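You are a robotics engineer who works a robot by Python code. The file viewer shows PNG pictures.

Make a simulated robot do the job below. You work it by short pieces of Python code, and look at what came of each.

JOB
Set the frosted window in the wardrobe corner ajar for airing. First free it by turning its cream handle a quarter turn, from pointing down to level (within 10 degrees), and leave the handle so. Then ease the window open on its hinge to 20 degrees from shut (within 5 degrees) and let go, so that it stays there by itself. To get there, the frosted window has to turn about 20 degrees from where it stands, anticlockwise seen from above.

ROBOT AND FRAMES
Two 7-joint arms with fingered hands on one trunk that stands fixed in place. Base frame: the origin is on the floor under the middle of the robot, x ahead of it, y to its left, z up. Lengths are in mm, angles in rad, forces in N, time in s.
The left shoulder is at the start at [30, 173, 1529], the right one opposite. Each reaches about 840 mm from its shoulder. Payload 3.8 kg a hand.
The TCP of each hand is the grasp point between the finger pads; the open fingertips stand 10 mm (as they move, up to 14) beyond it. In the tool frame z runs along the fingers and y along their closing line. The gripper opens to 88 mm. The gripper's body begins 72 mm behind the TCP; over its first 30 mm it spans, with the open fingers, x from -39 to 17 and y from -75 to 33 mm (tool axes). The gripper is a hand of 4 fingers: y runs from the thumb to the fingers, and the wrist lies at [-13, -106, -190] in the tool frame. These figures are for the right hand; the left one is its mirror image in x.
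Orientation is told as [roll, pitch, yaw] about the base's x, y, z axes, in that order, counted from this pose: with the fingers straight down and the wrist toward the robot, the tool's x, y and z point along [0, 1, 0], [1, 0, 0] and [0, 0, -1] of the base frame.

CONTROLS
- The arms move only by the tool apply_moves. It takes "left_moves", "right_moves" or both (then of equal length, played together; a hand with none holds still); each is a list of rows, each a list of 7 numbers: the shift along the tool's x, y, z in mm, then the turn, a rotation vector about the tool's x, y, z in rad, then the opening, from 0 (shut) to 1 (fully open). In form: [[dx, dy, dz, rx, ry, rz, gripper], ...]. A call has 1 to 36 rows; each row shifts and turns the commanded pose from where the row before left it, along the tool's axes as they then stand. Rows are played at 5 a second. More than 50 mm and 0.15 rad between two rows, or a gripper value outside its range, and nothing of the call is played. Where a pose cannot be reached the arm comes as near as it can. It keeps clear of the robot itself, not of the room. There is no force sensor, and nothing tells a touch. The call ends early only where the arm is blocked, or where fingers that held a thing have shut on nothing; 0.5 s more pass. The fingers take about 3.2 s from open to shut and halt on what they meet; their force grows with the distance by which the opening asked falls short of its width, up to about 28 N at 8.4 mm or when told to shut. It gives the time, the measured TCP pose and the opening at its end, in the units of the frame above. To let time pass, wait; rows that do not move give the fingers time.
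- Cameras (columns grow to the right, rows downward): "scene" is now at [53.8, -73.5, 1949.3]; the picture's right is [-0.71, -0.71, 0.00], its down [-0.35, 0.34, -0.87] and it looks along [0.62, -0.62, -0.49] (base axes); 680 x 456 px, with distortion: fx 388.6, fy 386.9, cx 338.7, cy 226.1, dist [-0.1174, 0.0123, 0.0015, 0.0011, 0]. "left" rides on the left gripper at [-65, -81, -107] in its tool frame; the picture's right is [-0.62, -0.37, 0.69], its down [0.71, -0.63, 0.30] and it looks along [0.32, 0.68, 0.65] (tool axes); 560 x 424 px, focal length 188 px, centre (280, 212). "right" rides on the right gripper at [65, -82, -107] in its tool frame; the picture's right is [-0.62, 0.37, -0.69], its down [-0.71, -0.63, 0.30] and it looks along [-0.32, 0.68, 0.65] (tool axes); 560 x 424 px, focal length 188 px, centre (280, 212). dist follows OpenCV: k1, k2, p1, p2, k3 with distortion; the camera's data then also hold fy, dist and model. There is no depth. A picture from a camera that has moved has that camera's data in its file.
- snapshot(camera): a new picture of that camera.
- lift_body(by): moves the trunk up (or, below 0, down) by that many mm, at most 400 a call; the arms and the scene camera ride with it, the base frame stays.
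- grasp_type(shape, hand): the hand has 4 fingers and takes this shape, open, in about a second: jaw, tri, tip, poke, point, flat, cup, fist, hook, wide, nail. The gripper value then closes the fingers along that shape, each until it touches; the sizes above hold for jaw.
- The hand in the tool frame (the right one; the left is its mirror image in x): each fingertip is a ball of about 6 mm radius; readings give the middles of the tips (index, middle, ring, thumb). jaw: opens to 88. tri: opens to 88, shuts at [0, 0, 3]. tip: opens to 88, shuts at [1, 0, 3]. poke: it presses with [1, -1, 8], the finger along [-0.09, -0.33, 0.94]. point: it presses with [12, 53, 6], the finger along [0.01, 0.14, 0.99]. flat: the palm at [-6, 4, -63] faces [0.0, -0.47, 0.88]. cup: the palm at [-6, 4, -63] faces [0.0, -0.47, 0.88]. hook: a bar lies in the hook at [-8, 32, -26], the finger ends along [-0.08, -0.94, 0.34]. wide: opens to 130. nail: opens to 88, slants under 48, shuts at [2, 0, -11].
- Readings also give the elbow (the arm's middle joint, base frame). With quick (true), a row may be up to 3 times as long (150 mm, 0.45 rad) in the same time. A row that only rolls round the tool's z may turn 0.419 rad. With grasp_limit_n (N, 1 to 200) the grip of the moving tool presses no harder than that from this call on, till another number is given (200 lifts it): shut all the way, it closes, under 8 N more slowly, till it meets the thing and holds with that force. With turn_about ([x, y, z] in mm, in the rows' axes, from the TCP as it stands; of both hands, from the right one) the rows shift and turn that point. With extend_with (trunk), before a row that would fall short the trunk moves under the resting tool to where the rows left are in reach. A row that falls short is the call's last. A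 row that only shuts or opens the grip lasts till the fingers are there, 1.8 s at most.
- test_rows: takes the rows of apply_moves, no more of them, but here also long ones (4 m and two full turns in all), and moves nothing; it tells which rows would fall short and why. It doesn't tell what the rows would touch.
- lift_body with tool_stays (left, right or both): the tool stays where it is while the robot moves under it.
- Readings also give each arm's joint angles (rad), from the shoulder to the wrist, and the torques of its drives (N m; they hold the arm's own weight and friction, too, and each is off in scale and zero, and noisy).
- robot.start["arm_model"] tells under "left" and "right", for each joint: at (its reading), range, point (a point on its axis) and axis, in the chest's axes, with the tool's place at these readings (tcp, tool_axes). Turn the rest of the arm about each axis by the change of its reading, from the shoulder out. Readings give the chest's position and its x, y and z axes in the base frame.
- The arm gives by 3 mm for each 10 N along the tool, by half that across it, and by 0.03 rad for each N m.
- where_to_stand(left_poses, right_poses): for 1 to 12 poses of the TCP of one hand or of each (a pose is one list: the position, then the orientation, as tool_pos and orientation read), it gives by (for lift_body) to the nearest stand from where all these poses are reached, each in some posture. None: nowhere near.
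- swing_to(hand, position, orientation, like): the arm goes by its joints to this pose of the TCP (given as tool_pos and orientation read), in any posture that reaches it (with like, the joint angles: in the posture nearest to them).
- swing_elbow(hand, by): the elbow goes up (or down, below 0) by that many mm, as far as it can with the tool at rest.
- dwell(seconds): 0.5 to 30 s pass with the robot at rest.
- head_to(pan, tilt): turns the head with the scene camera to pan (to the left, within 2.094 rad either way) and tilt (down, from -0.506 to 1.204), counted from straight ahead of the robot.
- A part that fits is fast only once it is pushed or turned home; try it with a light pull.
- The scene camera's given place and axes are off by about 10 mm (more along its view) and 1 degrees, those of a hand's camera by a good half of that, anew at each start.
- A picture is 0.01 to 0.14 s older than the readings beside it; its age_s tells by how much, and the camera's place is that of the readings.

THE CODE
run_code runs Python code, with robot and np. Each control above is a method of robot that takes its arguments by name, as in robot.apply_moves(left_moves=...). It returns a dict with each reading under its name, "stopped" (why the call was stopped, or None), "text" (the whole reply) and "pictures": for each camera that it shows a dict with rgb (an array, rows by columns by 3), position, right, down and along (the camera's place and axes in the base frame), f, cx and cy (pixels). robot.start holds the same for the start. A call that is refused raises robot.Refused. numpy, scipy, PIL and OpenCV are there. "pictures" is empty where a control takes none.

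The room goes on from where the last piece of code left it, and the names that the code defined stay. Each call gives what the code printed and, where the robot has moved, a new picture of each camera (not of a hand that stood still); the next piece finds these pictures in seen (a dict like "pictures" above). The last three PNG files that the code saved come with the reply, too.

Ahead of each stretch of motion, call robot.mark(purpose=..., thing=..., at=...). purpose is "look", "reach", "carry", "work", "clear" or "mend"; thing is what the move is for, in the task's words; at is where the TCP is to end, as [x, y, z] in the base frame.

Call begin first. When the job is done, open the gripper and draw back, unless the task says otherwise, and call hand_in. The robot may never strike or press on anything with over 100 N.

Request:
begin()

```text
The code runs in /workdir/runs/start0.
clock: 0.0
left_tool_pos: [294.9, -38.8, 1796.8]
left_orientation: [0.0, 0.0, 0.001]
left_finger_gap: 87.5
left_shape: jaw
left_fingertips: [[-5.4, 48.9, 1.7], [8.9, 50.0, 3.7], [22.2, 49.9, 0.6], [0.0, -49.4, 0.8]]
left_joint angles: [-1.246, 0.154, -0.126, 1.374, -0.703, 1.59, 0.979]
left_joint torques: [-1.49, -3.03, 1.11, -4.68, -0.43, -0.29, 0.03]
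left_elbow: [62.6, 207.1, 1852.1]
right_tool_pos: [241.8, -354.4, 1800.2]
right_orientation: [-0.001, 0.001, -0.001]
right_finger_gap: 87.6
right_shape: jaw
right_fingertips: [[5.1, 49.2, 2.1], [-9.8, 50.1, 3.0], [-22.7, 50.0, 0.1], [0.0, -50.1, 1.5]]
right_joint angles: [0.744, -0.501, 0.164, 1.452, 0.175, 1.464, -0.641]
right_joint torques: [-0.42, -2.65, 1.42, -4.71, 0.29, -0.39, 0.11]
right_elbow: [-56.8, -193.9, 1839.7]
trunk travel left (down, up): [-536.0, 54.0]
chest position: [-0.5, -0.8, 1529.5]
chest axes: [[1.0, 0.0, -0.0001], [0.0, 1.0, 0.0001], [0.0001, -0.0001, 1.0]]
head pan, tilt: [-0.784, 0.508]
at 0 s; pictures: scene, right, left
```

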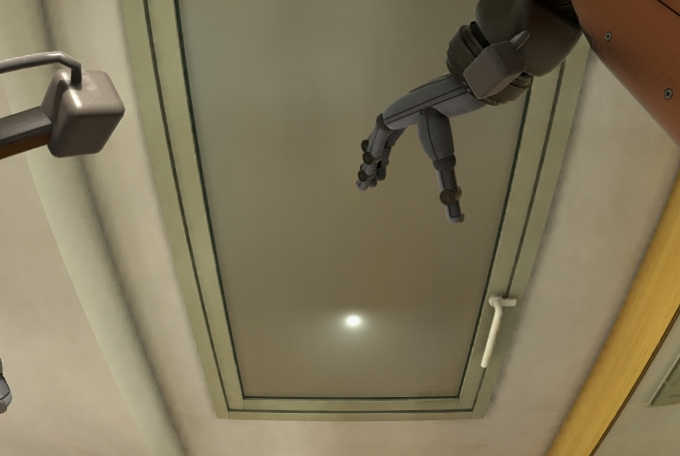

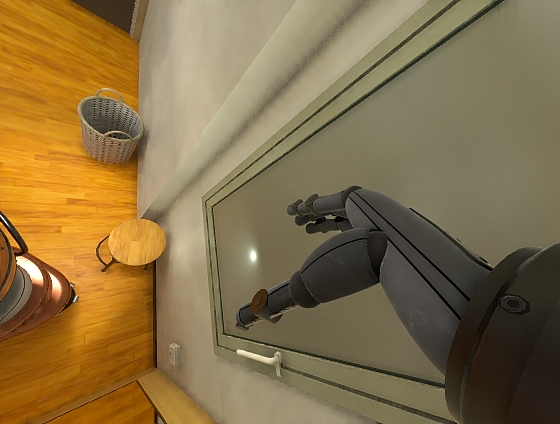

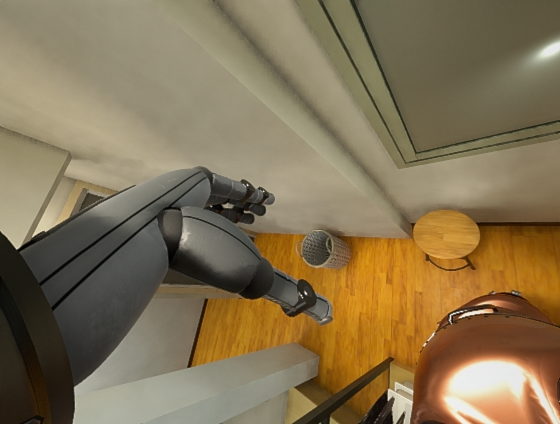

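```python
import numpy as np, cv2, os
from PIL import Image
S=robot.start
print(S.keys())
for k,p in S['pictures'].items():
    print(k,{a:(b if a!='rgb' else b.shape) for a,b in p.items()})
    Image.fromarray(p['rgb']).save(f'start_{k}.png')
print(S['arm_model'])
print(S['text'])
def crop(p,x0,y0,x1,y1,s,name):
    im=Image.fromarray(p['rgb']).crop((x0,y0,x1,y1)).resize(((x1-x0)*s,(y1-y0)*s),Image.BICUBIC); im.save(name)
crop(S['pictures']['scene'],440,270,560,430,7,'a.png')
crop(S['pictures']['right'],195,320,315,400,8,'b.png')
```

```text
dict_keys(['stopped', 'text', 'clock', 'left_tool_pos', 'left_orientation', 'left_finger_gap', 'left_shape', 'left_fingertips', 'left_joint angles', 'left_joint torques', 'left_elbow', 'right_tool_pos', 'right_orientation', 'right_finger_gap', 'right_shape', 'right_fingertips', 'right_joint angles', 'right_joint torques', 'right_elbow', 'trunk travel left (down, up)', 'chest position', 'chest axes', 'head pan, tilt', 'pictures', 'arm_model'])
scene {'position': array([  53.8,  -73.5, 1949.3]), 'right': array([-0.7059, -0.7084,  0.    ]), 'down': array([-0.3451,  0.3438, -0.8733]), 'along': array([ 0.6186, -0.6164, -0.4871]), 'f': 388.6, 'cx': 338.7, 'cy': 226.1, 'fy': 386.9, 'dist': array([-0.1174,  0.0123,  0.0015,  0.0011,  0.    ]), 'model': 'radial', 'age_s': 0.036, 'rgb': (456, 680, 3)}
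right {'position': array([ 160.6, -289.2, 1907.4]), 'right': array([ 0.369 , -0.62  ,  0.6924]), 'down': array([-0.6298, -0.7147, -0.3043]), 'along': array([ 0.6835, -0.3237, -0.6542]), 'f': 187.6, 'cx': 280.0, 'cy': 212.0, 'age_s': 0.05, 'rgb': (424, 560, 3)}
left {'position': array([ 212.4, -104.9, 1903.6]), 'right': array([-0.3673, -0.6219, -0.6917]), 'down': array([-0.6306,  0.713 , -0.3062]), 'along': array([ 0.6836,  0.3238, -0.6541]), 'f': 187.6, 'cx': 280.0, 'cy': 212.0, 'age_s': 0.044, 'rgb': (424, 560, 3)}
{'left': {'at': [-1.24634, 0.15307, -0.12619, 1.3734, -0.70319, 1.59069, 0.97983], 'range': [[-2.25147, 2.25147], [-1.46608, 2.05949], [-2.56563, 2.56563], [0.03491, 2.56563], [-2.86234, 2.86234], [-2.00713, 2.00713], [-3.00197, 3.00197]], 'point': [[29.9, 119.3, -148.3], [29.9, 173.5, 0.3], [34.5, 193.2, 94.8], [60.8, 207.6, 321.3], [100.7, 141.8, 387.7], [188.3, -26.2, 458.9], [230.5, -26.2, 403.0]], 'axis': [[-0.0001, 0.343, 0.9394], [0.9479, 0.2994, -0.1092], [-0.0485, -0.2033, -0.9779], [0.9007, 0.4144, -0.1308], [-0.4329, 0.8301, -0.3516], [0.663, 0.5574, 0.4997], [-0.602, 0.0003, 0.7985]], 'slides': [False, False, False, False, False, False, False], 'tcp': [294.3, -38.9, 269.1], 'tool_axes': [[-0.0001, 1.0, -0.0005], [1.0, 0.0001, 0.0002], [0.0002, -0.0005, -1.0]]}, 'right': {'at': [0.74351, -0.50108, 0.16441, 1.45124, 0.17366, 1.46468, -0.64123], 'range': [[-2.25147, 2.25147], [-1.46608, 2.05949], [-2.56563, 2.56563], [0.03491, 2.56563], [-2.86234, 2.86234], [-2.00713, 2.00713], [-3.00197, 3.00197]], 'point': [[29.9, -119.1, -148.3], [29.9, -173.3, 0.3], [-4.4, -172.9, 90.7], [-57.7, -193.1, 312.0], [-6.6, -247.0, 381.4], [135.1, -367.3, 461.4], [177.2, -367.3, 405.5]], 'axis': [[0.0001, 0.3428, -0.9394], [0.6768, 0.6915, 0.2524], [-0.3537, 0.0048, 0.9353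], [0.562, 0.8004, 0.2085], [0.7002, -0.5945, 0.3953], [0.4774, 0.8016, 0.3599], [0.602, 0.0, -0.7985]], 'slides': [False, False, False, False, False, False, False], 'tcp': [241.0, -354.7, 271.6], 'tool_axes': [[-0.0003, 1.0, -0.0003], [1.0, 0.0003, 0.0002], [0.0002, -0.0003, -1.0]]}}
clock: 0.0
left_tool_pos: [294.9, -38.8, 1796.8]
left_orientation: [0.0, 0.0, 0.001]
left_finger_gap: 87.5
left_shape: jaw
left_fingertips: [[-5.4, 48.9, 1.7], [8.9, 50.0, 3.7], [22.2, 49.9, 0.6], [0.0, -49.4, 0.8]]
left_joint angles: [-1.246, 0.154, -0.126, 1.374, -0.703, 1.59, 0.979]
left_joint torques: [-1.49, -3.03, 1.11, -4.68, -0.43, -0.29, 0.03]
left_elbow: [62.6, 207.1, 1852.1]
right_tool_pos: [241.8, -354.4, 1800.2]
right_orientation: [-0.001, 0.001, -0.001]
right_finger_gap: 87.6
right_shape: jaw
right_fingertips: [[5.1, 49.2, 2.1], [-9.8, 50.1, 3.0], [-22.7, 50.0, 0.1], [0.0, -50.1, 1.5]]
right_joint angles: [0.744, -0.501, 0.164, 1.452, 0.175, 1.464, -0.641]
right_joint torques: [-0.42, -2.65, 1.42, -4.71, 0.29, -0.39, 0.11]
right_elbow: [-56.8, -193.9, 1839.7]
trunk travel left (down, up): [-536.0, 54.0]
chest position: [-0.5, -0.8, 1529.5]
chest axes: [[1.0, 0.0, -0.0001], [0.0, 1.0, 0.0001], [0.0001, -0.0001, 1.0]]
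head pan, tilt: [-0.784, 0.508]
at 0 s; pictures: start_left.png, a.png, b.png
```

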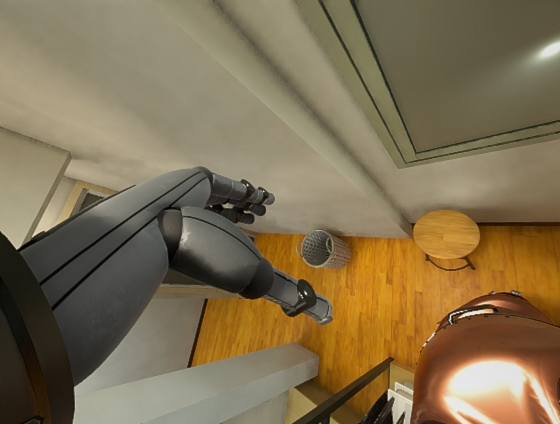

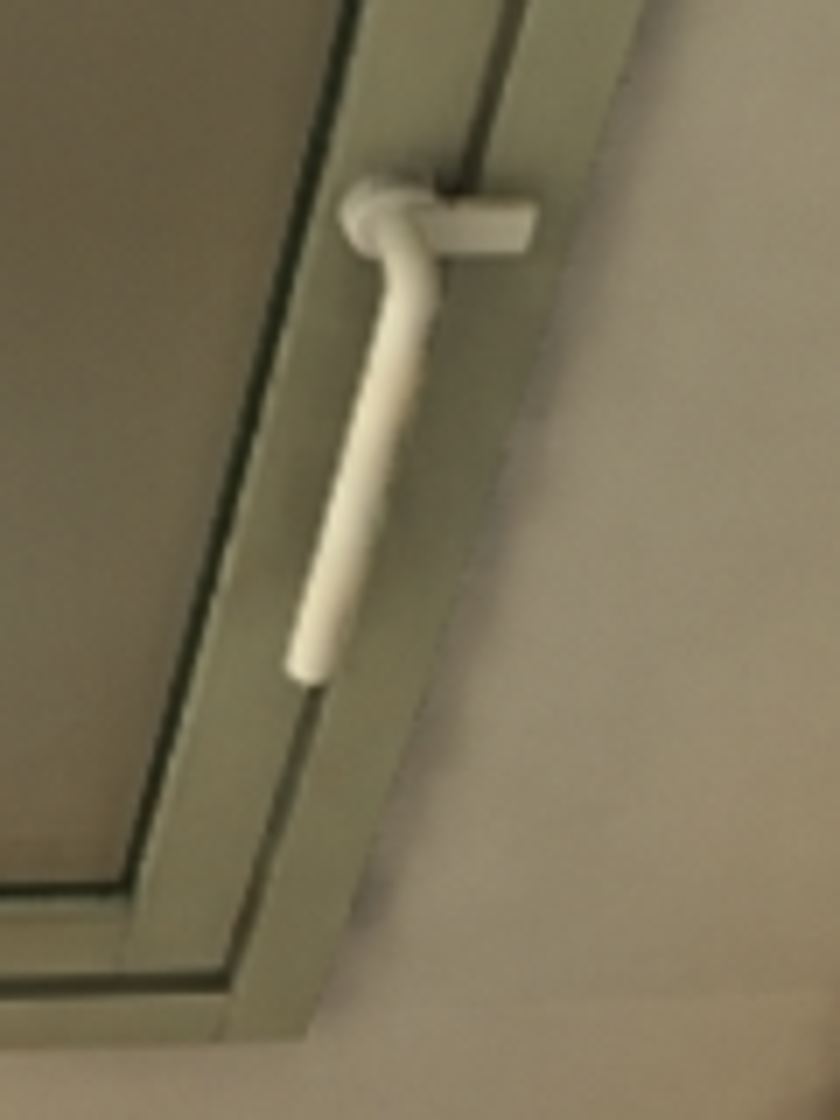

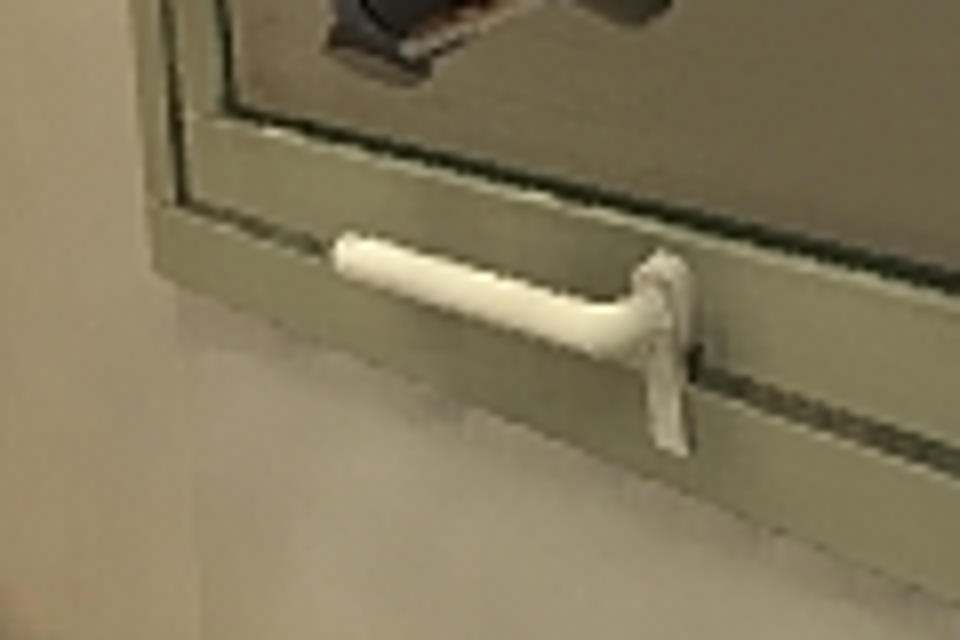

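```python
P=S['pictures']
def gridcrop(p,x0,y0,x1,y1,s,name,step=10,pts=None):
    im=Image.fromarray(p['rgb']).crop((x0,y0,x1,y1)).resize(((x1-x0)*s,(y1-y0)*s),Image.BICUBIC)
    a=np.array(im).copy()
    for x in range((x0//step+1)*step,x1,step):
        X=int((x-x0+0.5)*s); cv2.line(a,(X,0),(X,8),(255,0,0),1); cv2.putText(a,str(x),(X-12,20),0,0.4,(255,255,255),1)
    for y in range((y0//step+1)*step,y1,step):
        Y=int((y-y0+0.5)*s); cv2.line(a,(0,Y),(8,Y),(255,0,0),1); cv2.putText(a,str(y),(10,Y+4),0,0.4,(255,255,255),1)
    if pts is not None:
        for u,v in pts:
            cv2.drawMarker(a,(int((u-x0+0.5)*s),int((v-y0+0.5)*s)),(255,0,0),cv2.MARKER_CROSS,7,1)
    Image.fromarray(a).save(name)
gridcrop(P['scene'],190,360,290,440,9,'a.png')
gridcrop(P['right'],185,170,265,240,11,'b.png')
gridcrop(P['left'],370,110,470,190,9,'c.png')
```

```text
at 0 s; pictures: a.png, b.png, c.png
```

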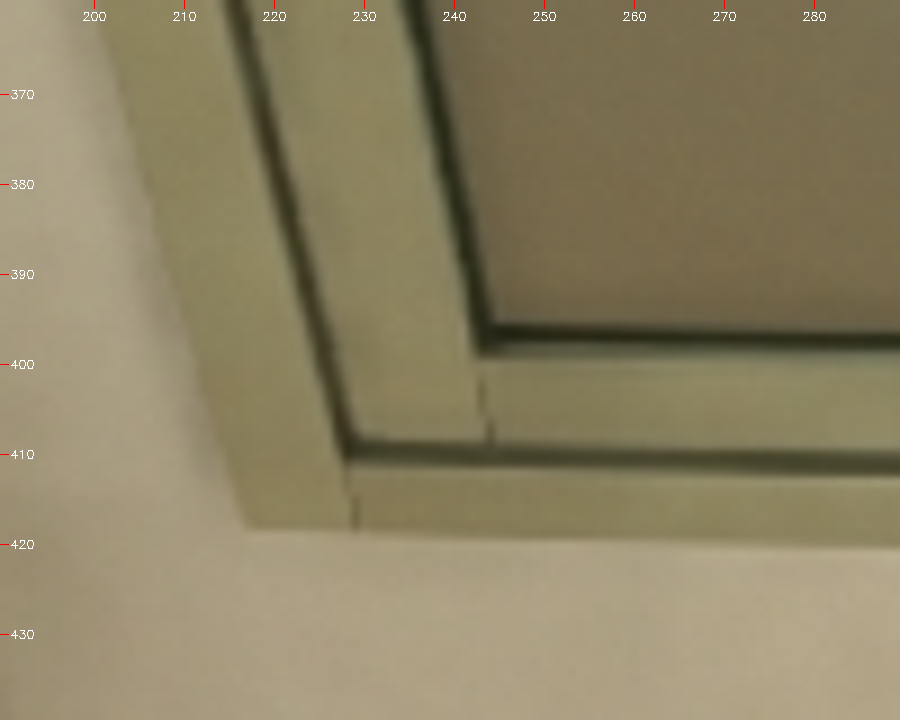

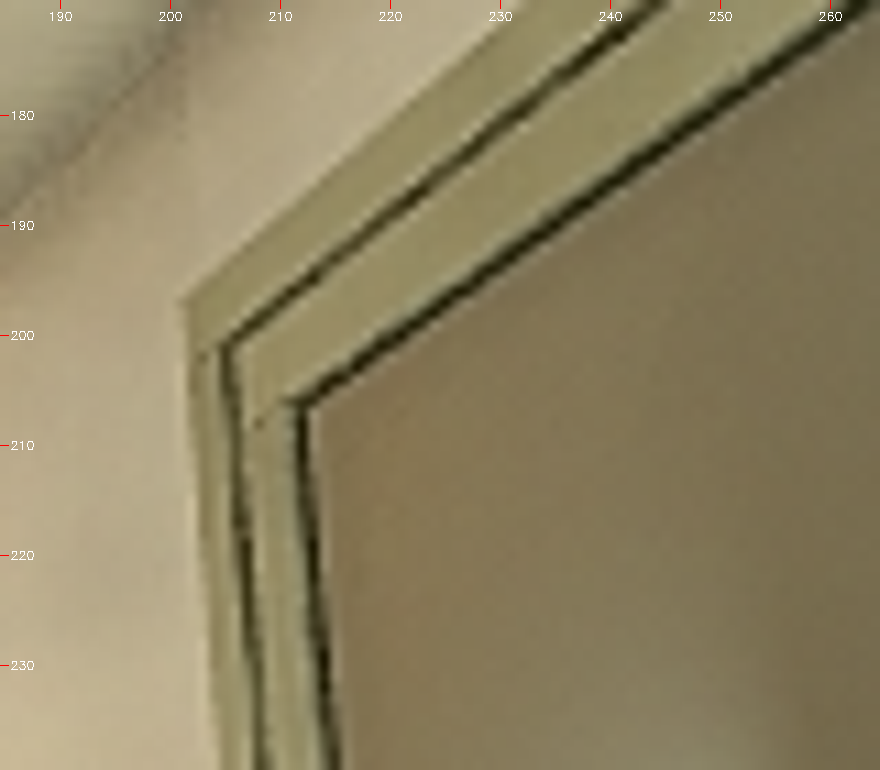

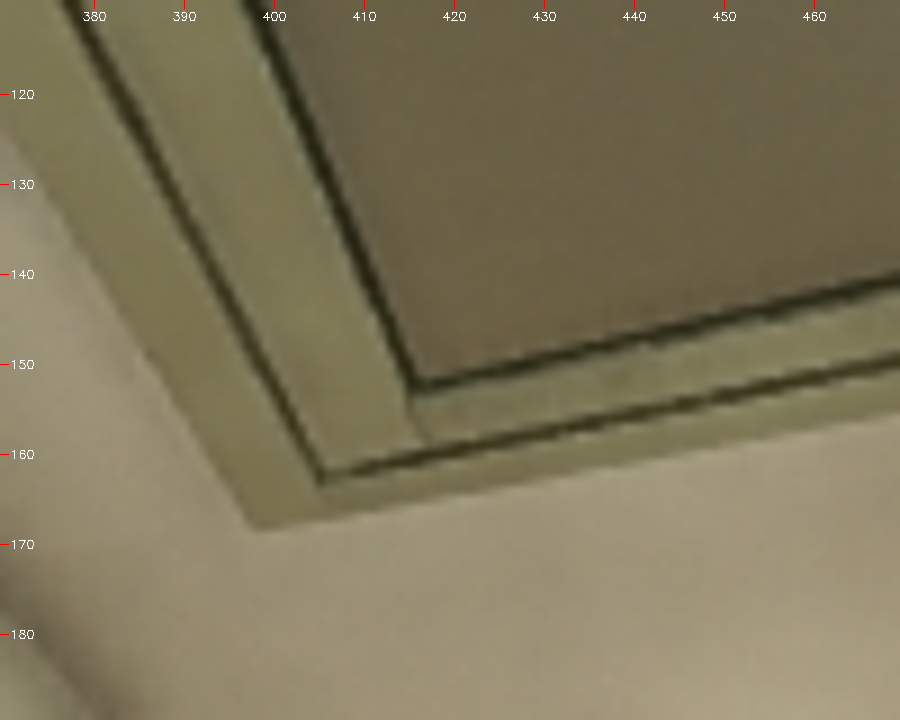

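```python
from scipy.spatial.transform import Rotation as Rot
from scipy.optimize import least_squares
def camR(p): return np.array([p['right'],p['down'],p['along']]).T
def ray(p,u,v):
    if 'dist' in p:
        K=np.array([[p['f'],0,p['cx']],[0,p['fy'],p['cy']],[0,0,1.]])
        x,y=cv2.undistortPointsIter(np.array([[[u,v]]],float),K,np.array(p['dist'],float),None,None,(3,100,1e-9))[0,0]
    else: x,y=(u-p['cx'])/p['f'],(v-p['cy'])/p['f']
    d=camR(p)@np.array([x,y,1.]); return np.array(p['position'],float),d/np.linalg.norm(d)
def proj(p,X):
    X=np.atleast_2d(X); c=(X-p['position'])@camR(p)
    x=c[:,0]/c[:,2]; y=c[:,1]/c[:,2]
    if 'dist' in p:
        k1,k2,p1,p2,k3=p['dist']; r2=x*x+y*y; k=1+k1*r2+k2*r2*r2+k3*r2**3
        x,y=x*k+2*p1*x*y+p2*(r2+2*x*x), y*k+p1*(r2+2*y*y)+2*p2*x*y
    return np.stack([p['f']*x+p['cx'],p.get('fy',p['f'])*y+p['cy']],1)
def tri(obs):
    A=np.zeros((3,3));b=np.zeros(3)
    for p,u,v in obs:
        o,d=ray(p,u,v);M=np.eye(3)-np.outer(d,d);A+=M;b+=M@o
    X=np.linalg.solve(A,b)
    return X.round(1),[(proj(p,X)[0]-[u,v]).round(1) for p,u,v in obs]
sc,ri,le=P['scene'],P['right'],P['left']
print('gap BL',tri([(sc,228.3,409.6),(ri,205,201),(le,405.4,162.7)]))
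print('glass BL',tri([(sc,243.5,396.8),(ri,211.8,206.2),(le,415.7,152.7)]))
print('outer BL',tri([(sc,216.8,418.2),(ri,201,197),(le,398,168.6)]))
def sa(x,y): return 440+x/7-.5,270+y/7-.5
def sb(x,y): return 195+x/8-.5,320+y/8-.5
for n,a,b in [('gap BR',(228,982),(183,203)),('glass BR',(127,888),(230,108)),('outer BR',(305,1040),(155,270)),('tip',(308,672),(342,255)),('tongue',(532,228),(680,452)),('bend',(412,285),(605,332)),('hub',(388,220),(660,295))]:
    print(n,tri([(sc,*sa(*a)),(ri,*sb(*b))]))
```

```text
gap BL (array([ 705.5, -321.8, 1045.5]), [array([ 3.6, -3.8]), array([ 0.6, -0.4]), array([-1.4,  3.4])])
glass BL (array([ 677.7, -358.8, 1095.3]), [array([ 3.3, -4.3]), array([ 0.3, -0.2]), array([-1.7,  3.6])])
outer BL (array([ 733.4, -295.2, 1003.4]), [array([ 3.7, -3.8]), array([ 0.7, -0.5]), array([-1.3,  3.3])])
gap BR (array([ 258.4, -810.9,  983. ]), [array([0.9, 0.1]), array([ 0. , -0.6])])
glass BR (array([ 296.7, -774.4, 1044.6]), [array([0.6, 0.1]), array([ 0. , -0.4])])
outer BR (array([ 230. , -840.1,  940.3]), [array([0.6, 0.1]), array([ 0. , -0.4])])
tip (array([ 250.1, -762.6, 1216.3]), [array([1.1, 0. ]), array([-0. , -0.8])])
tongue (array([ 237. , -819.8, 1388.2]), [array([ 1.4, -0.2]), array([-0.3, -1.2])])
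bend (array([ 253.6, -765.6, 1388.2]), [array([ 1.2, -0.1]), array([-0.2, -1. ])])
hub (array([ 271.6, -780.2, 1395. ]), [array([ 0.7, -0. ]), array([-0.1, -0.6])])
at 0 s; pictures: none, as the robot has not moved
```

```python
gridcrop(ri,0,200,300,424,4,'a.png',20)
def toolR(o):
    return Rot.from_euler('xyz',o).as_matrix()@np.array([[0,1,0],[1,0,0],[0,0,-1.]]).T
def tips(r,h='right'):
    return np.array(r[h+'_tool_pos'])+np.array(r[h+'_fingertips'])@toolR(r[h+'_orientation']).T
gridcrop(sc,340,110,490,240,7,'b.png',10,proj(sc,tips(S)))
gridcrop(ri,220,180,370,340,6,'c.png',10,proj(ri,tips(S)))
def hitz(p,u,v,z=0):
    o,d=ray(p,u,v); return (o+d*(z-o[2])/d[2]).round(0)
for uv in [(154,270),(154,365),(137,378),(45,423),(138,215),(138,50)]: print(uv,hitz(ri,*uv))
for uv in [(480,226),(558,228),(410,238),(260,233)]: print(uv,hitz(le,*uv))
```

```text
(154, 270) [ 539. -491.    0.]
(154, 365) [  52. -973.    0.]
(137, 378) [ -43. -925.    0.]
(45, 423) [-338. -648.    0.]
(138, 215) [796. -73.   0.]
(138, 50) [2136. 1300.    0.]
(480, 226) [ 542. -490.    0.]
(558, 228) [ 308. -704.    0.]
(410, 238) [ 766. -118.    0.]
(260, 233) [2232. 1350.   -0.]
at 0 s; pictures: a.png, b.png, c.png
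```

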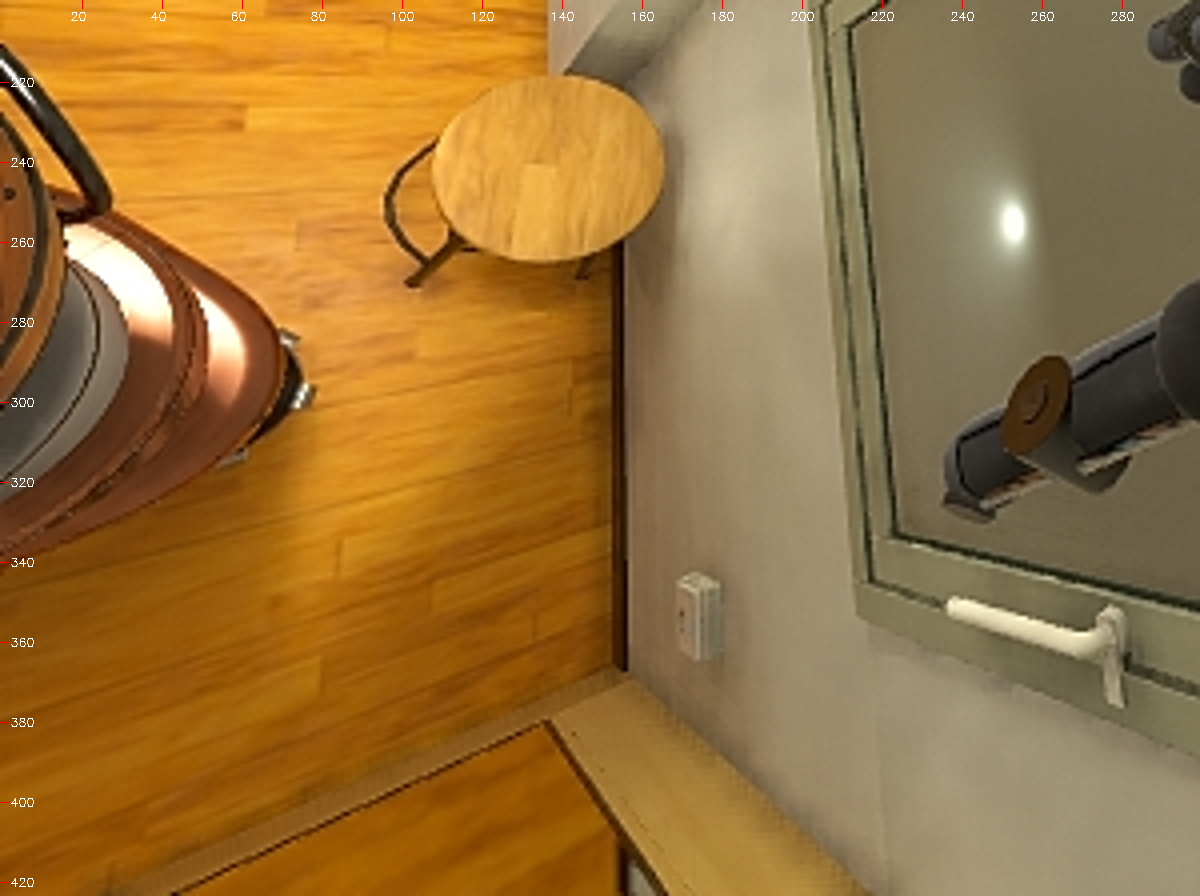

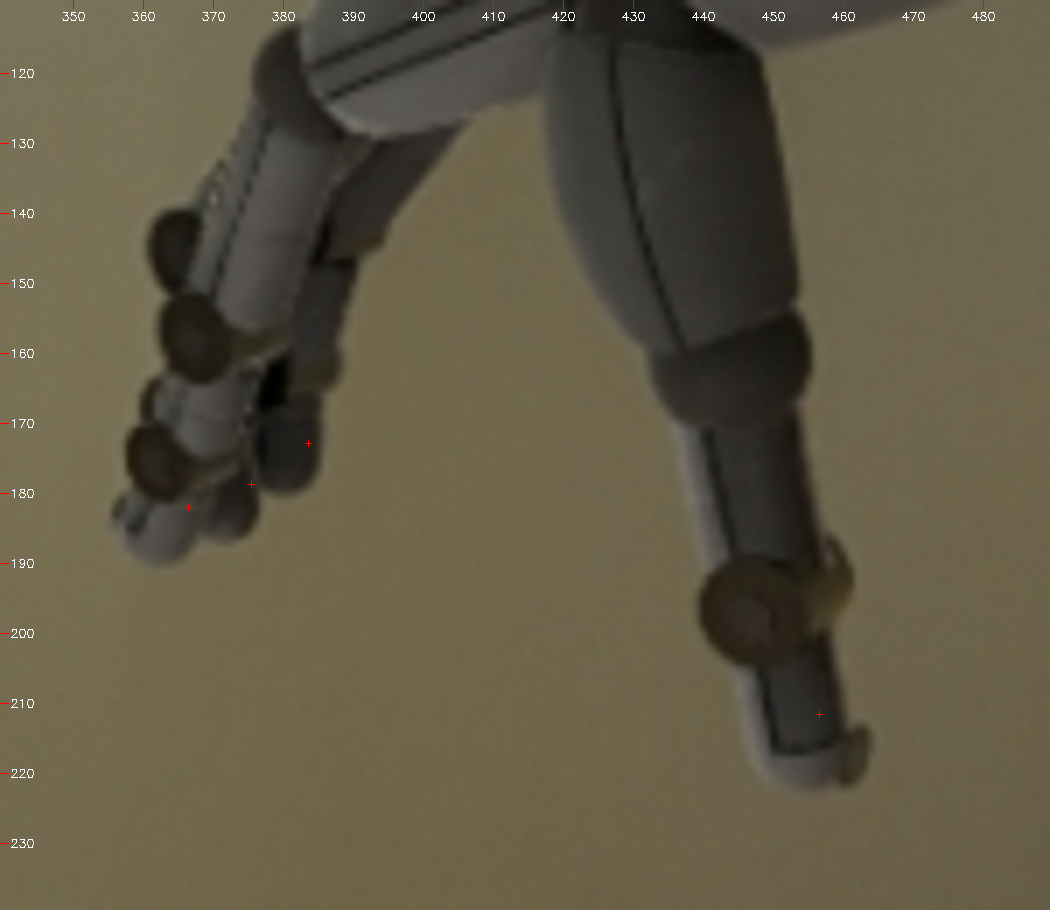

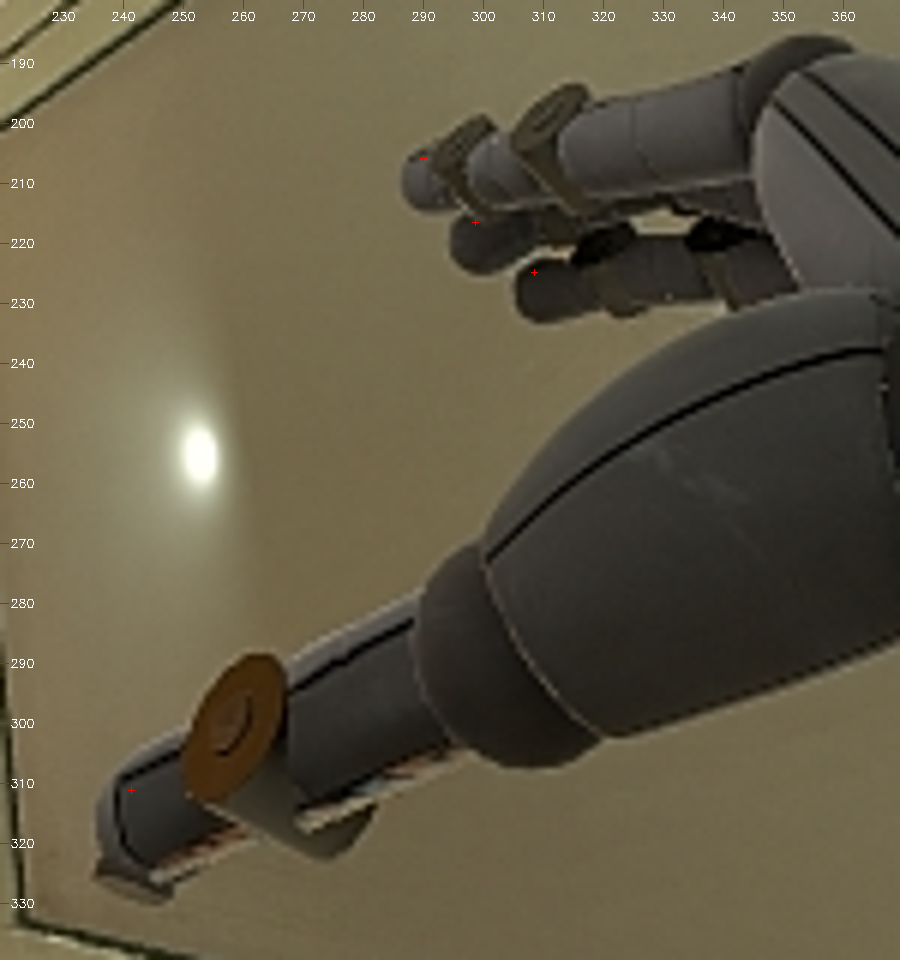

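```python
from scipy.ndimage import map_coordinates
def darkline(p,a,b,n=14,w=4,curve=None):
    g=p['rgb'].astype(float).mean(2); a=np.array(a,float);b=np.array(b,float)
    o,d1=ray(p,*a);_,d2=ray(p,*b)
    out=[]
    for t in np.linspace(0.03,0.97,n):
        c=proj(p,o+1000*(d1*(1-t)+d2*t))[0]; d=(b-a)/np.linalg.norm(b-a); nn=np.array([-d[1],d[0]])
        s=np.arange(-w,w+.01,0.25)
        prof=np.mean([map_coordinates(g,[(c[1]+k*d[1]+s*nn[1]),(c[0]+k*d[0]+s*nn[0])],order=1,mode='nearest') for k in (-2,-1,0,1,2)],0)
        base=min(prof[:4].mean(),prof[-4:].mean()); wt=np.clip(base-prof-0.3*(base-prof.min()),0,None)
        if base-prof.min()>10: out.append(c+nn*(wt*s).sum()/wt.sum())
    return np.array(out)
L=[] # (cam key, picture, line name, pts)
L.append(('scene',sc,'L',darkline(sc,(228.3,409.6),(144,2))))
L.append(('scene',sc,'B',darkline(sc,(228.3,409.6),(472,409.8))))
L.append(('scene',sc,'R',darkline(sc,(472,409.8),(484,370),4)))
L.append(('scene',sc,'R',darkline(sc,(508,291),(565,65),10)))
L.append(('right',ri,'L',darkline(ri,(205,201),(458,1),w=3)))
L.append(('right',ri,'B',darkline(ri,(205,201),(217.4,344.9),w=3)))
L.append(('right',ri,'R',darkline(ri,(283,367),(440,419),8)))
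L.append(('right',ri,'R',darkline(ri,(218,345),(234,350),3,w=3)))
L.append(('left',le,'L',darkline(le,(405.4,162.7),(319,1))))
L.append(('left',le,'B',darkline(le,(405.4,162.7),(558,131))))
for l in L: print(l[0],l[2],len(l[3]))
for k,p in P.items():
    gridcrop(p,0,0,p['rgb'].shape[1],p['rgb'].shape[0],2,k+'.png',50,np.vstack([l[3] for l in L if l[0]==k and len(l[3])]))
```

```text
scene L 14
scene B 14
scene R 4
scene R 8
right L 12
right B 14
right R 8
right R 3
left L 14
left B 14
at 0 s; pictures: scene.png, right.png, left.png
```

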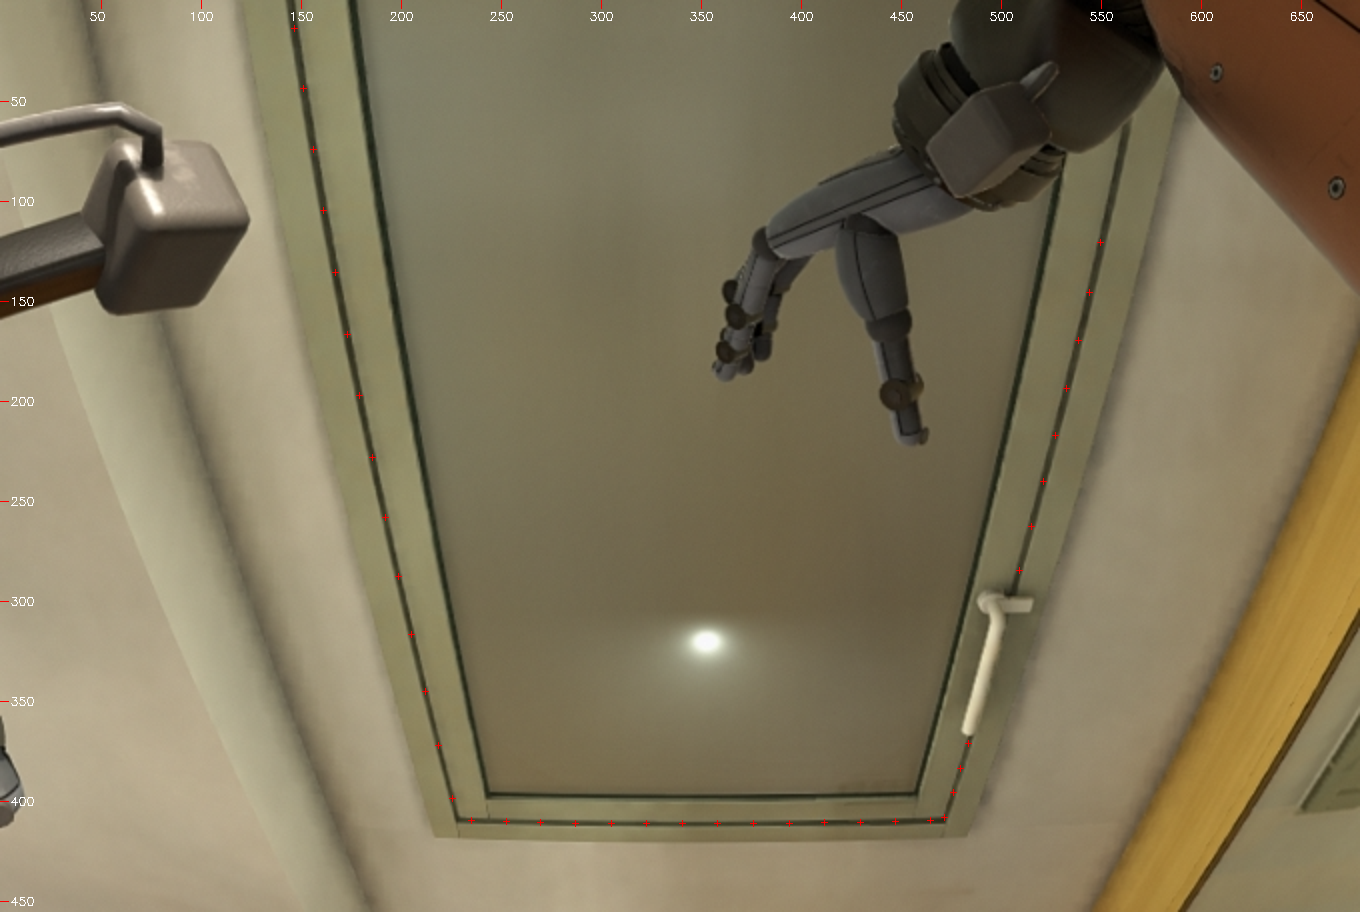

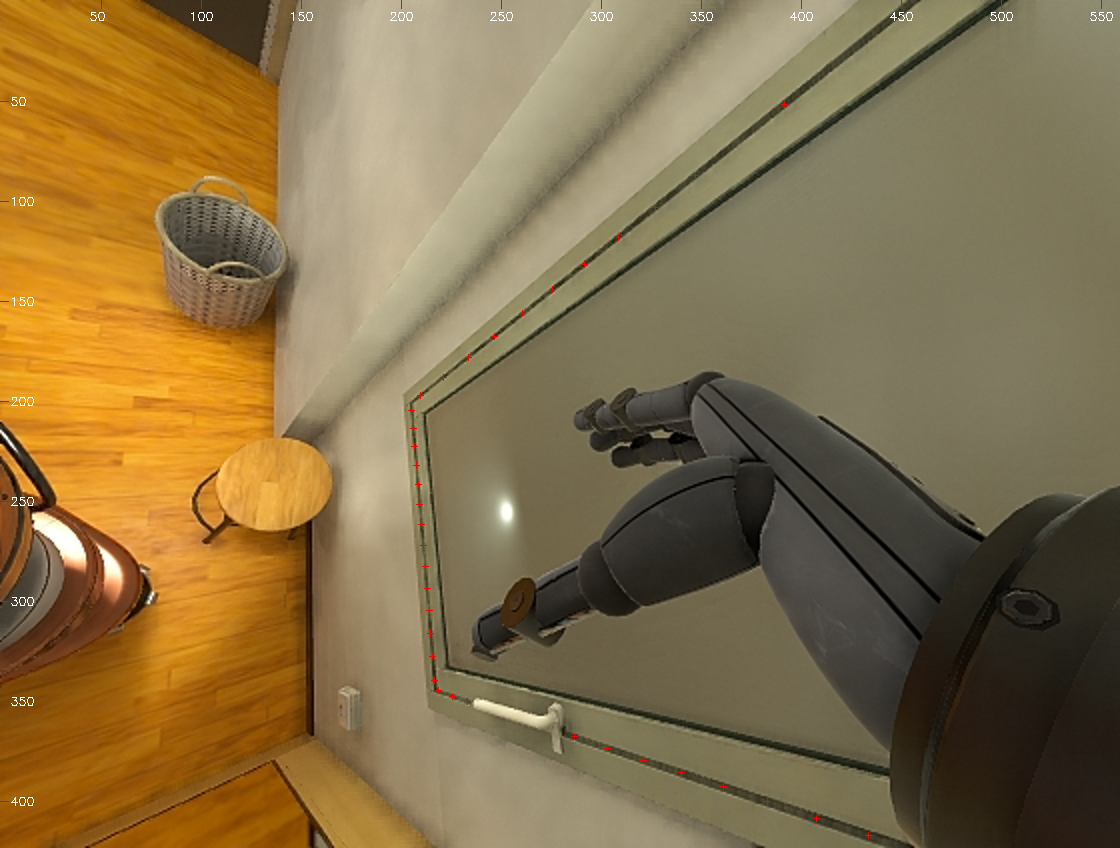

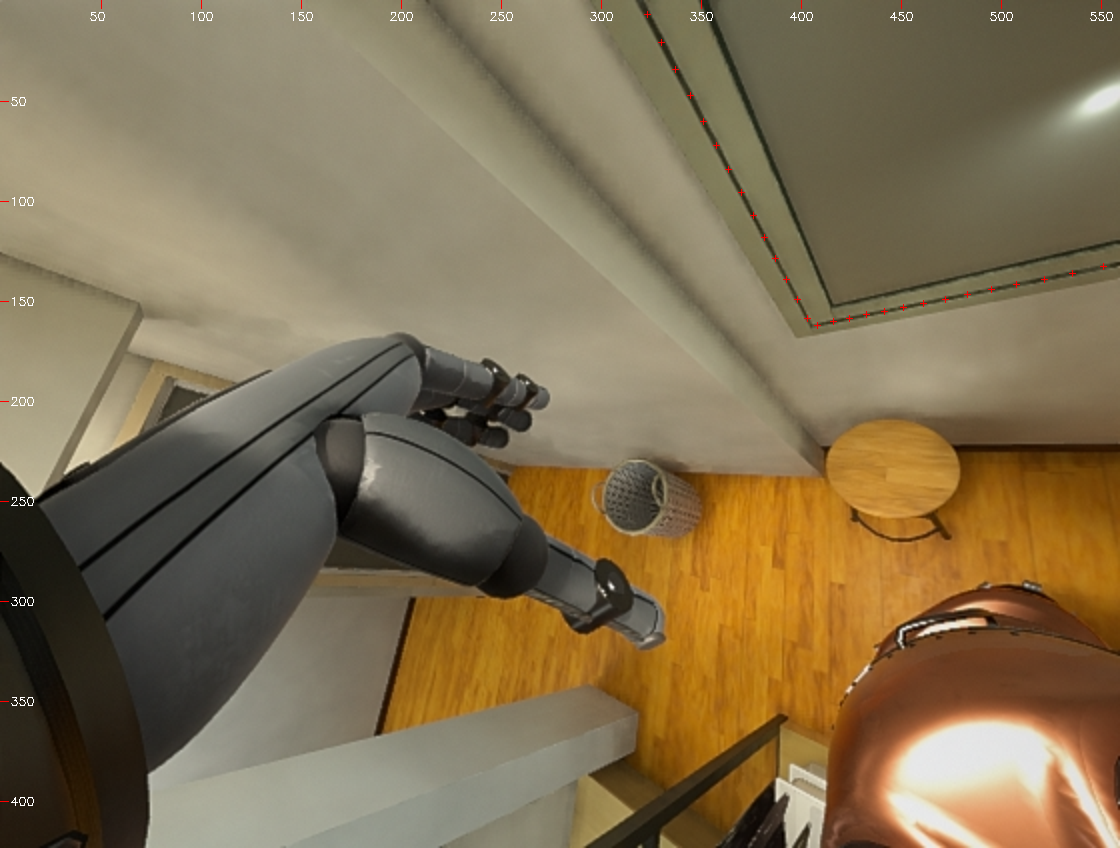

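```python
Z=np.array([0,0,1.])
def corr(p,c):
    q=dict(p);R=camR(p);q['position']=p['position']+R@c[:3];R2=R@Rot.from_rotvec(c[3:]).as_matrix()
    q['right'],q['down'],q['along']=R2.T;return q
names=['yaw','d','aL','aR','zB','aH','zH','off','len','tongue','toff']
def unpack(x):
    m=dict(zip(names,x[18:])); m['o']=np.array([np.cos(m['yaw']),np.sin(m['yaw']),0]); m['a']=np.cross(m['o'],Z)
    m['c']={'scene':x[0:6],'right':x[6:12],'left':x[12:18]}; return m
def W(m,a,o,z): return m['a']*a+m['o']*o+Z*z
def mline(m,n):
    if n=='L': return W(m,m['aL'],m['d'],1400),Z
    if n=='R': return W(m,m['aR'],m['d'],1400),Z
    if n=='B': return W(m,0,m['d'],m['zB']),m['a']
    if n=='H': return W(m,m['aH'],m['d']-m['off'],1400),Z
def mpt(m,n):
    if not isinstance(n,str): return n
    return {'tip':W(m,m['aH'],m['d']-m['off'],m['zH']-m['len']),'bend':W(m,m['aH'],m['d']-m['off']+4,m['zH']-4),
            'hub':W(m,m['aH'],m['d']-m['toff']-5,m['zH']),'tongue':W(m,m['aH']+m['tongue'],m['d']-m['toff'],m['zH'])}[n]
PT=[]
for n,a,b,s in [('tip',(308,672),(342,255),.6),('tongue',(532,228),(680,452),.7),('bend',(412,285),(605,332),1.5),('hub',(388,220),(660,295),1.5)]:
    PT+= [('scene',sc,n,sa(*a),s),('right',ri,n,sb(*b),s)]
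for X,a,b in zip(tips(S),[(362.3,185),(371.5,182.3),(380.3,175.5),(455,216)],[(291.5,209.7),(299.7,220),(310.3,228),(243.5,317)]):
    PT+=[('scene',sc,X,a,1.2),('right',ri,X,b,1.5)]
def normpts(p,pts): return np.array([camR(p).T@ray(p,*uv)[1] for uv in pts])
LL=[(k,p,n,normpts(p,pts)) for k,p,n,pts in L]
def res(x):
    m=unpack(x);r=[]
    r+=list(x[0:3]/[6,6,10])+list(x[3:6]/0.012)
    for i in (6,12): r+=list(x[i:i+3]/4)+list(x[i+3:i+6]/0.007)
    for k,p,n,D in LL:
        q=corr(p,m['c'][k]);X,d=mline(m,n);N=np.cross(X-q['position'],d);N/=np.linalg.norm(N)
        r+=list((D@camR(q).T)@N*p['f']/0.6)
    for k,p,n,uv,s in PT:
        r+=list((proj(corr(p,m['c'][k]),mpt(m,n))[0]-uv)/s)
    r.append((m['toff']-8)/5)
    return np.array(r)
x0=np.r_[np.zeros(18),-0.785,735,-270,385,1020,350,1400,45,170,55,8]
def fit(x0):
    f=least_squares(res,x0,x_scale='jac',loss='soft_l1');sd=np.sqrt(np.diag(np.linalg.inv(f.jac.T@f.jac)))
    print('cost',f.cost,len(f.fun));print(f.x[:18].reshape(3,6).round(4))
    for n,v,s in zip(names,f.x[18:],sd[18:]):print(n,round(v,4),round(s,4))
    return f.x
xf=fit(x0);M=unpack(xf)
print(mpt(M,'hub'),mpt(M,'tip'))
```

```text
cost 6.753942870079403 156
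[[ 4.31810e+00 -2.80570e+00  1.21564e+01  4.30000e-03  1.80000e-03
  -1.80000e-03]
 [-1.28910e+00 -3.44890e+00  2.45600e-01 -9.00000e-04  5.00000e-04
   2.70000e-03]
 [-1.74510e+00  3.78950e+00  1.96340e+00 -1.13000e-02  1.70000e-03
  -3.00000e-04]]
yaw -0.7852 0.0056
d 711.257 7.6897
aL -262.1812 6.5919
aR 360.4616 6.4158
zB 1072.3846 14.8997
aH 336.5679 6.3214
zH 1437.4368 8.9684
off 33.4472 4.8977
len 158.9965 4.6887
tongue 44.5423 2.2771
toff 6.3715 4.352
[ 257.0823081  -732.82081761 1437.43680966] [ 241.46866728 -717.21475741 1278.44031367]
at 0 s; pictures: none, as the robot has not moved
```

```python
AM=S['arm_model']['right']
rng=np.array(AM['range'])
def fk(q,chest=np.array([0,0,1529.])):
    R=np.eye(3);t=np.zeros(3);pts=[]
    for i in range(7):
        p=np.array(AM['point'][i]);Ri=Rot.from_rotvec(np.array(AM['axis'][i])*(q[i]-AM['at'][i])).as_matrix()
        pts.append(R@p+t+chest)
        t=R@(p-Ri@p)+t;R=R@Ri
    return R@np.array(AM['tcp'])+t+chest,R@np.array(AM['tool_axes']).T,np.array(pts)
R0=np.array([[0,1,0],[1,0,0],[0,0,-1.]]).T
def rpy(R): return Rot.from_matrix(R@R0.T).as_euler('xyz')
def pose(m,opt,th,ph,r=105,back=0,tilt=0,hinge_o=40):
    o,a=m['o'],m['a'];y=a if opt=='B' else -a
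    R=np.array([np.cross(y,o),y,o]).T@Rot.from_rotvec([tilt,0,0]).as_matrix()
    hub=W(m,m['aH'],m['d']-m['off'],m['zH']);p=hub-Z*r
    T=Rot.from_rotvec(o*th).as_matrix();p=hub+T@(p-hub);R=T@R
    H=W(m,m['aL'],m['d']+hinge_o,0);T=Rot.from_rotvec(Z*ph).as_matrix();p=H+T@(p-H);R=T@R
    return p-back*R[:,2],R
def ik(p,R,q0,ch,w=0.5):
    def f(q):
        a,b,_=fk(q,ch);return np.r_[a-p,300*Rot.from_matrix(b@R.T).as_rotvec(),w*(q-q0)]
    s=least_squares(f,np.clip(q0,rng[:,0]+1e-3,rng[:,1]-1e-3),bounds=(rng[:,0],rng[:,1]));return s.x,np.linalg.norm(s.fun[:6])
def rows_from(poses,p0,R_0,g):
    rows=[];gs=np.broadcast_to(g,len(poses))
    for (p,R),gg in zip(poses,gs):
        rows.append([*(R_0.T@(p-p0)),*Rot.from_matrix(R_0.T@R).as_rotvec(),float(gg)]);p0,R_0=p,R
    return [[float(v) for v in r] for r in rows]
np.set_printoptions(suppress=True,precision=3,linewidth=160)
q0=np.array(S['right_joint angles'])
p0=np.array(S['right_tool_pos']);Rs=toolR(S['right_orientation'])
for opt in 'AB':
    seq=[pose(M,opt,0,0,back=90),pose(M,opt,0,0),pose(M,opt,.785,0),pose(M,opt,1.57,0),pose(M,opt,1.57,.175),pose(M,opt,1.57,.35),pose(M,opt,1.57,.40)]
    print(opt,[s[0].round(0) for s in seq])
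    for dz in (0,-150,-300):
        q=q0.copy();print(' dz',dz)
        for p,R in seq:
            ch=np.array([0,0,1529.+dz]);q,e=ik(p,R,q,ch);print('  ',q,round(e,1),fk(q,ch)[2][3].round(0))
    print(robot.where_to_stand(right_poses=[[*map(float,p),*map(float,rpy(R))] for p,R in seq])['text'])
    print(robot.test_rows(right_moves=rows_from(seq,p0,Rs,1))['text'])
```

```text
A [array([ 178., -654., 1332.]), array([ 241., -717., 1332.]), array([ 294., -665., 1363.]), array([ 316., -643., 1437.]), array([ 374., -708., 1437.]), array([ 442., -762., 1437.]), array([ 463., -776., 1437.])]
 dz 0
   [-0.702 -1.28  -1.956  1.697 -2.406 -0.836 -0.957] 0.0 [-188. -414. 1526.]
   [-0.961 -1.289 -1.965  1.411 -2.397 -0.831 -0.844] 0.0 [-123. -459. 1507.]
   [-0.997 -1.466 -1.913  1.607 -1.96  -0.962 -0.753] 0.0 [-117. -452. 1451.]
   [-1.062 -1.466 -1.866  1.887 -1.347 -1.206 -0.699] 0.0 [ -97. -461. 1449.]
   [-1.282 -1.4   -1.897  1.446 -1.464 -1.111 -0.264] 0.0 [ -29. -485. 1462.]
   [-1.656 -1.419 -2.04   0.734 -1.651 -1.124  0.316] 0.0 [  89. -483. 1451.]
   [-1.917 -1.466 -2.566  0.256 -1.293 -1.219  0.629] 5.4 [ 158. -455. 1431.]
 dz -150
   [-0.543 -1.466 -1.261  1.867 -0.195  0.592 -3.002] 15.7 [-226. -371. 1355.]
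   [-0.825 -1.466 -1.264  1.588 -0.269  0.61  -3.002] 3.0 [-162. -431. 1333.]
   [-0.867 -1.466 -1.294  1.732  0.466  0.423 -3.002] 56.6 [-151. -438. 1329.]
   [-0.933 -1.466 -1.275  1.711  1.199  0.497 -3.002] 116.2 [-133. -449. 1326.]
   [-1.223 -1.466 -1.299  1.418  1.171  0.53  -3.002] 51.2 [ -47. -481. 1313.]
   [-1.497 -1.395 -1.402  1.044  1.102  0.633 -2.832] 0.0 [  42. -494. 1329.]
   [-1.633 -1.338 -1.513  0.78   1.02   0.747 -2.617] 0.0 [  85. -491. 1345.]
 dz -300
   [-0.648 -1.466 -0.833  1.803 -0.612  0.728 -2.391] 0.0 [-208. -393. 1210.]
   [-0.896 -1.365 -0.91   1.522 -0.65   0.733 -2.453] 0.0 [-142. -448. 1222.]
   [-0.924 -1.466 -0.998  1.861  0.36   0.115 -2.854] 0.0 [-138. -447. 1186.]
   [-1.127 -1.466 -0.921  2.036 -0.354 -0.627 -1.625] 0.0 [ -81. -474. 1178.]
   [-1.347 -1.466 -0.89   1.599 -0.597 -0.213 -1.389] 0.0 [ -14. -490. 1173.]
   [-1.728 -1.441 -0.655  0.985 -0.548  0.312 -1.651] 0.0 [ 101. -487. 1189.]
   [-1.85  -1.357 -0.597  0.693 -0.521  0.497 -1.75 ] 0.0 [ 134. -480. 1221.]
by: None
right hand would fall short: row 1, 2, 3, 4, 5, 6, 7 (row 1: joint 2, 7 at its end (1 is at the shoulder); short by 87.0 mm and 0.262 rad; the last pose is in reach with the trunk moved by -50.0 mm; with extend_with the robot looks for a place from which the rows are in reach)
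right fingertips at the last pose, as now bent (base frame): [[467.0, -772.0, 1486.0], [463.0, -785.0, 1487.0], [455.0, -797.0, 1487.0], [465.0, -776.0, 1387.0]]
B [array([ 178., -654., 1332.]), array([ 241., -717., 1332.]), array([ 294., -665., 1363.]), array([ 316., -643., 1437.]), array([ 374., -708., 1437.]), array([ 442., -762., 1437.]), array([ 463., -776., 1437.])]
 dz 0
   [-0.885 -1.466 -1.994  2.167 -0.564 -1.509  0.41 ] 0.0 [-149. -433. 1455.]
   [-1.1   -1.466 -1.912  1.881 -0.446 -1.406  0.4  ] 0.0 [ -86. -465. 1446.]
   [-1.114 -1.466 -1.613  2.116  0.156 -1.378  0.644] 0.0 [ -80. -470. 1455.]
   [-1.055 -1.466 -1.222  2.127  0.825 -1.166  0.844] 0.0 [ -99. -466. 1471.]
   [-1.224 -1.438 -1.221  1.716  1.053 -0.961  0.43 ] 0.0 [ -47. -484. 1474.]
   [-1.512 -1.431 -1.157  1.18   1.321 -0.922 -0.129] 0.0 [  44. -493. 1475.]
   [-1.624 -1.415 -1.129  0.97   1.4   -0.933 -0.319] 0.0 [  79. -491. 1483.]
 dz -150
   [ 1.344  0.323  0.093  2.401  0.147 -1.508  1.426] 0.0 [  64. -398. 1611.]
   [ 1.261  0.427  0.139  2.092  0.257 -1.327  1.301] 0.0 [  85. -416. 1588.]
   [ 1.21   0.128  0.281  2.156  0.598 -0.704  1.666] 0.0 [  65. -344. 1653.]
   [ 1.163 -0.1    0.149  1.984  0.962  0.116  1.895] 0.0 [  36. -285. 1684.]
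   [1.108 0.166 0.077 1.577 0.732 0.35  2.006] 0.0 [  72. -353. 1646.]
   [1.041 0.497 0.015 0.998 0.593 0.668 2.102] 0.0 [ 124. -414. 1575.]
   [ 1.023  0.637 -0.005  0.733  0.558  0.805  2.153] 0.0 [ 144. -432. 1538.]
 dz -300
   [ 0.852 -0.185 -0.305  2.372  0.276 -1.014  1.224] 0.0 [   5. -272. 1537.]
   [ 0.815  0.039 -0.27   2.068  0.402 -0.937  1.165] 0.0 [  55. -321. 1517.]
   [ 0.654 -0.156 -0.163  1.957  1.331 -0.503  0.87 ] 0.0 [  14. -280. 1535.]
   [-0.179 -0.33  -0.736  1.614  2.392 -0.672  0.292] 0.0 [ -44. -316. 1511.]
   [-1.164 -0.503 -1.399  1.17   2.229 -0.904  0.047] 0.0 [   3. -414. 1445.]
   [-2.011 -0.736 -1.683  0.229  2.086 -1.24  -0.49 ] 11.0 [ 155. -427. 1388.]
   [-2.023 -0.764 -1.669  0.228  2.09  -1.2   -0.53 ] 30.7 [ 160. -428. 1382.]
by: 0.0
right hand would fall short: row 1 (row 1: joint 2, 4 at its end (1 is at the shoulder); short by 227.0 mm and 1.065 rad; another posture of the arm reaches the last pose; with extend_with the robot looks for a place from which the rows are in reach)
right fingertips at the last pose, as now bent (base frame): [[464.0, -781.0, 1388.0], [470.0, -768.0, 1387.0], [472.0, -754.0, 1387.0], [464.0, -776.0, 1487.0]]
at 0 s; pictures: scene
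```

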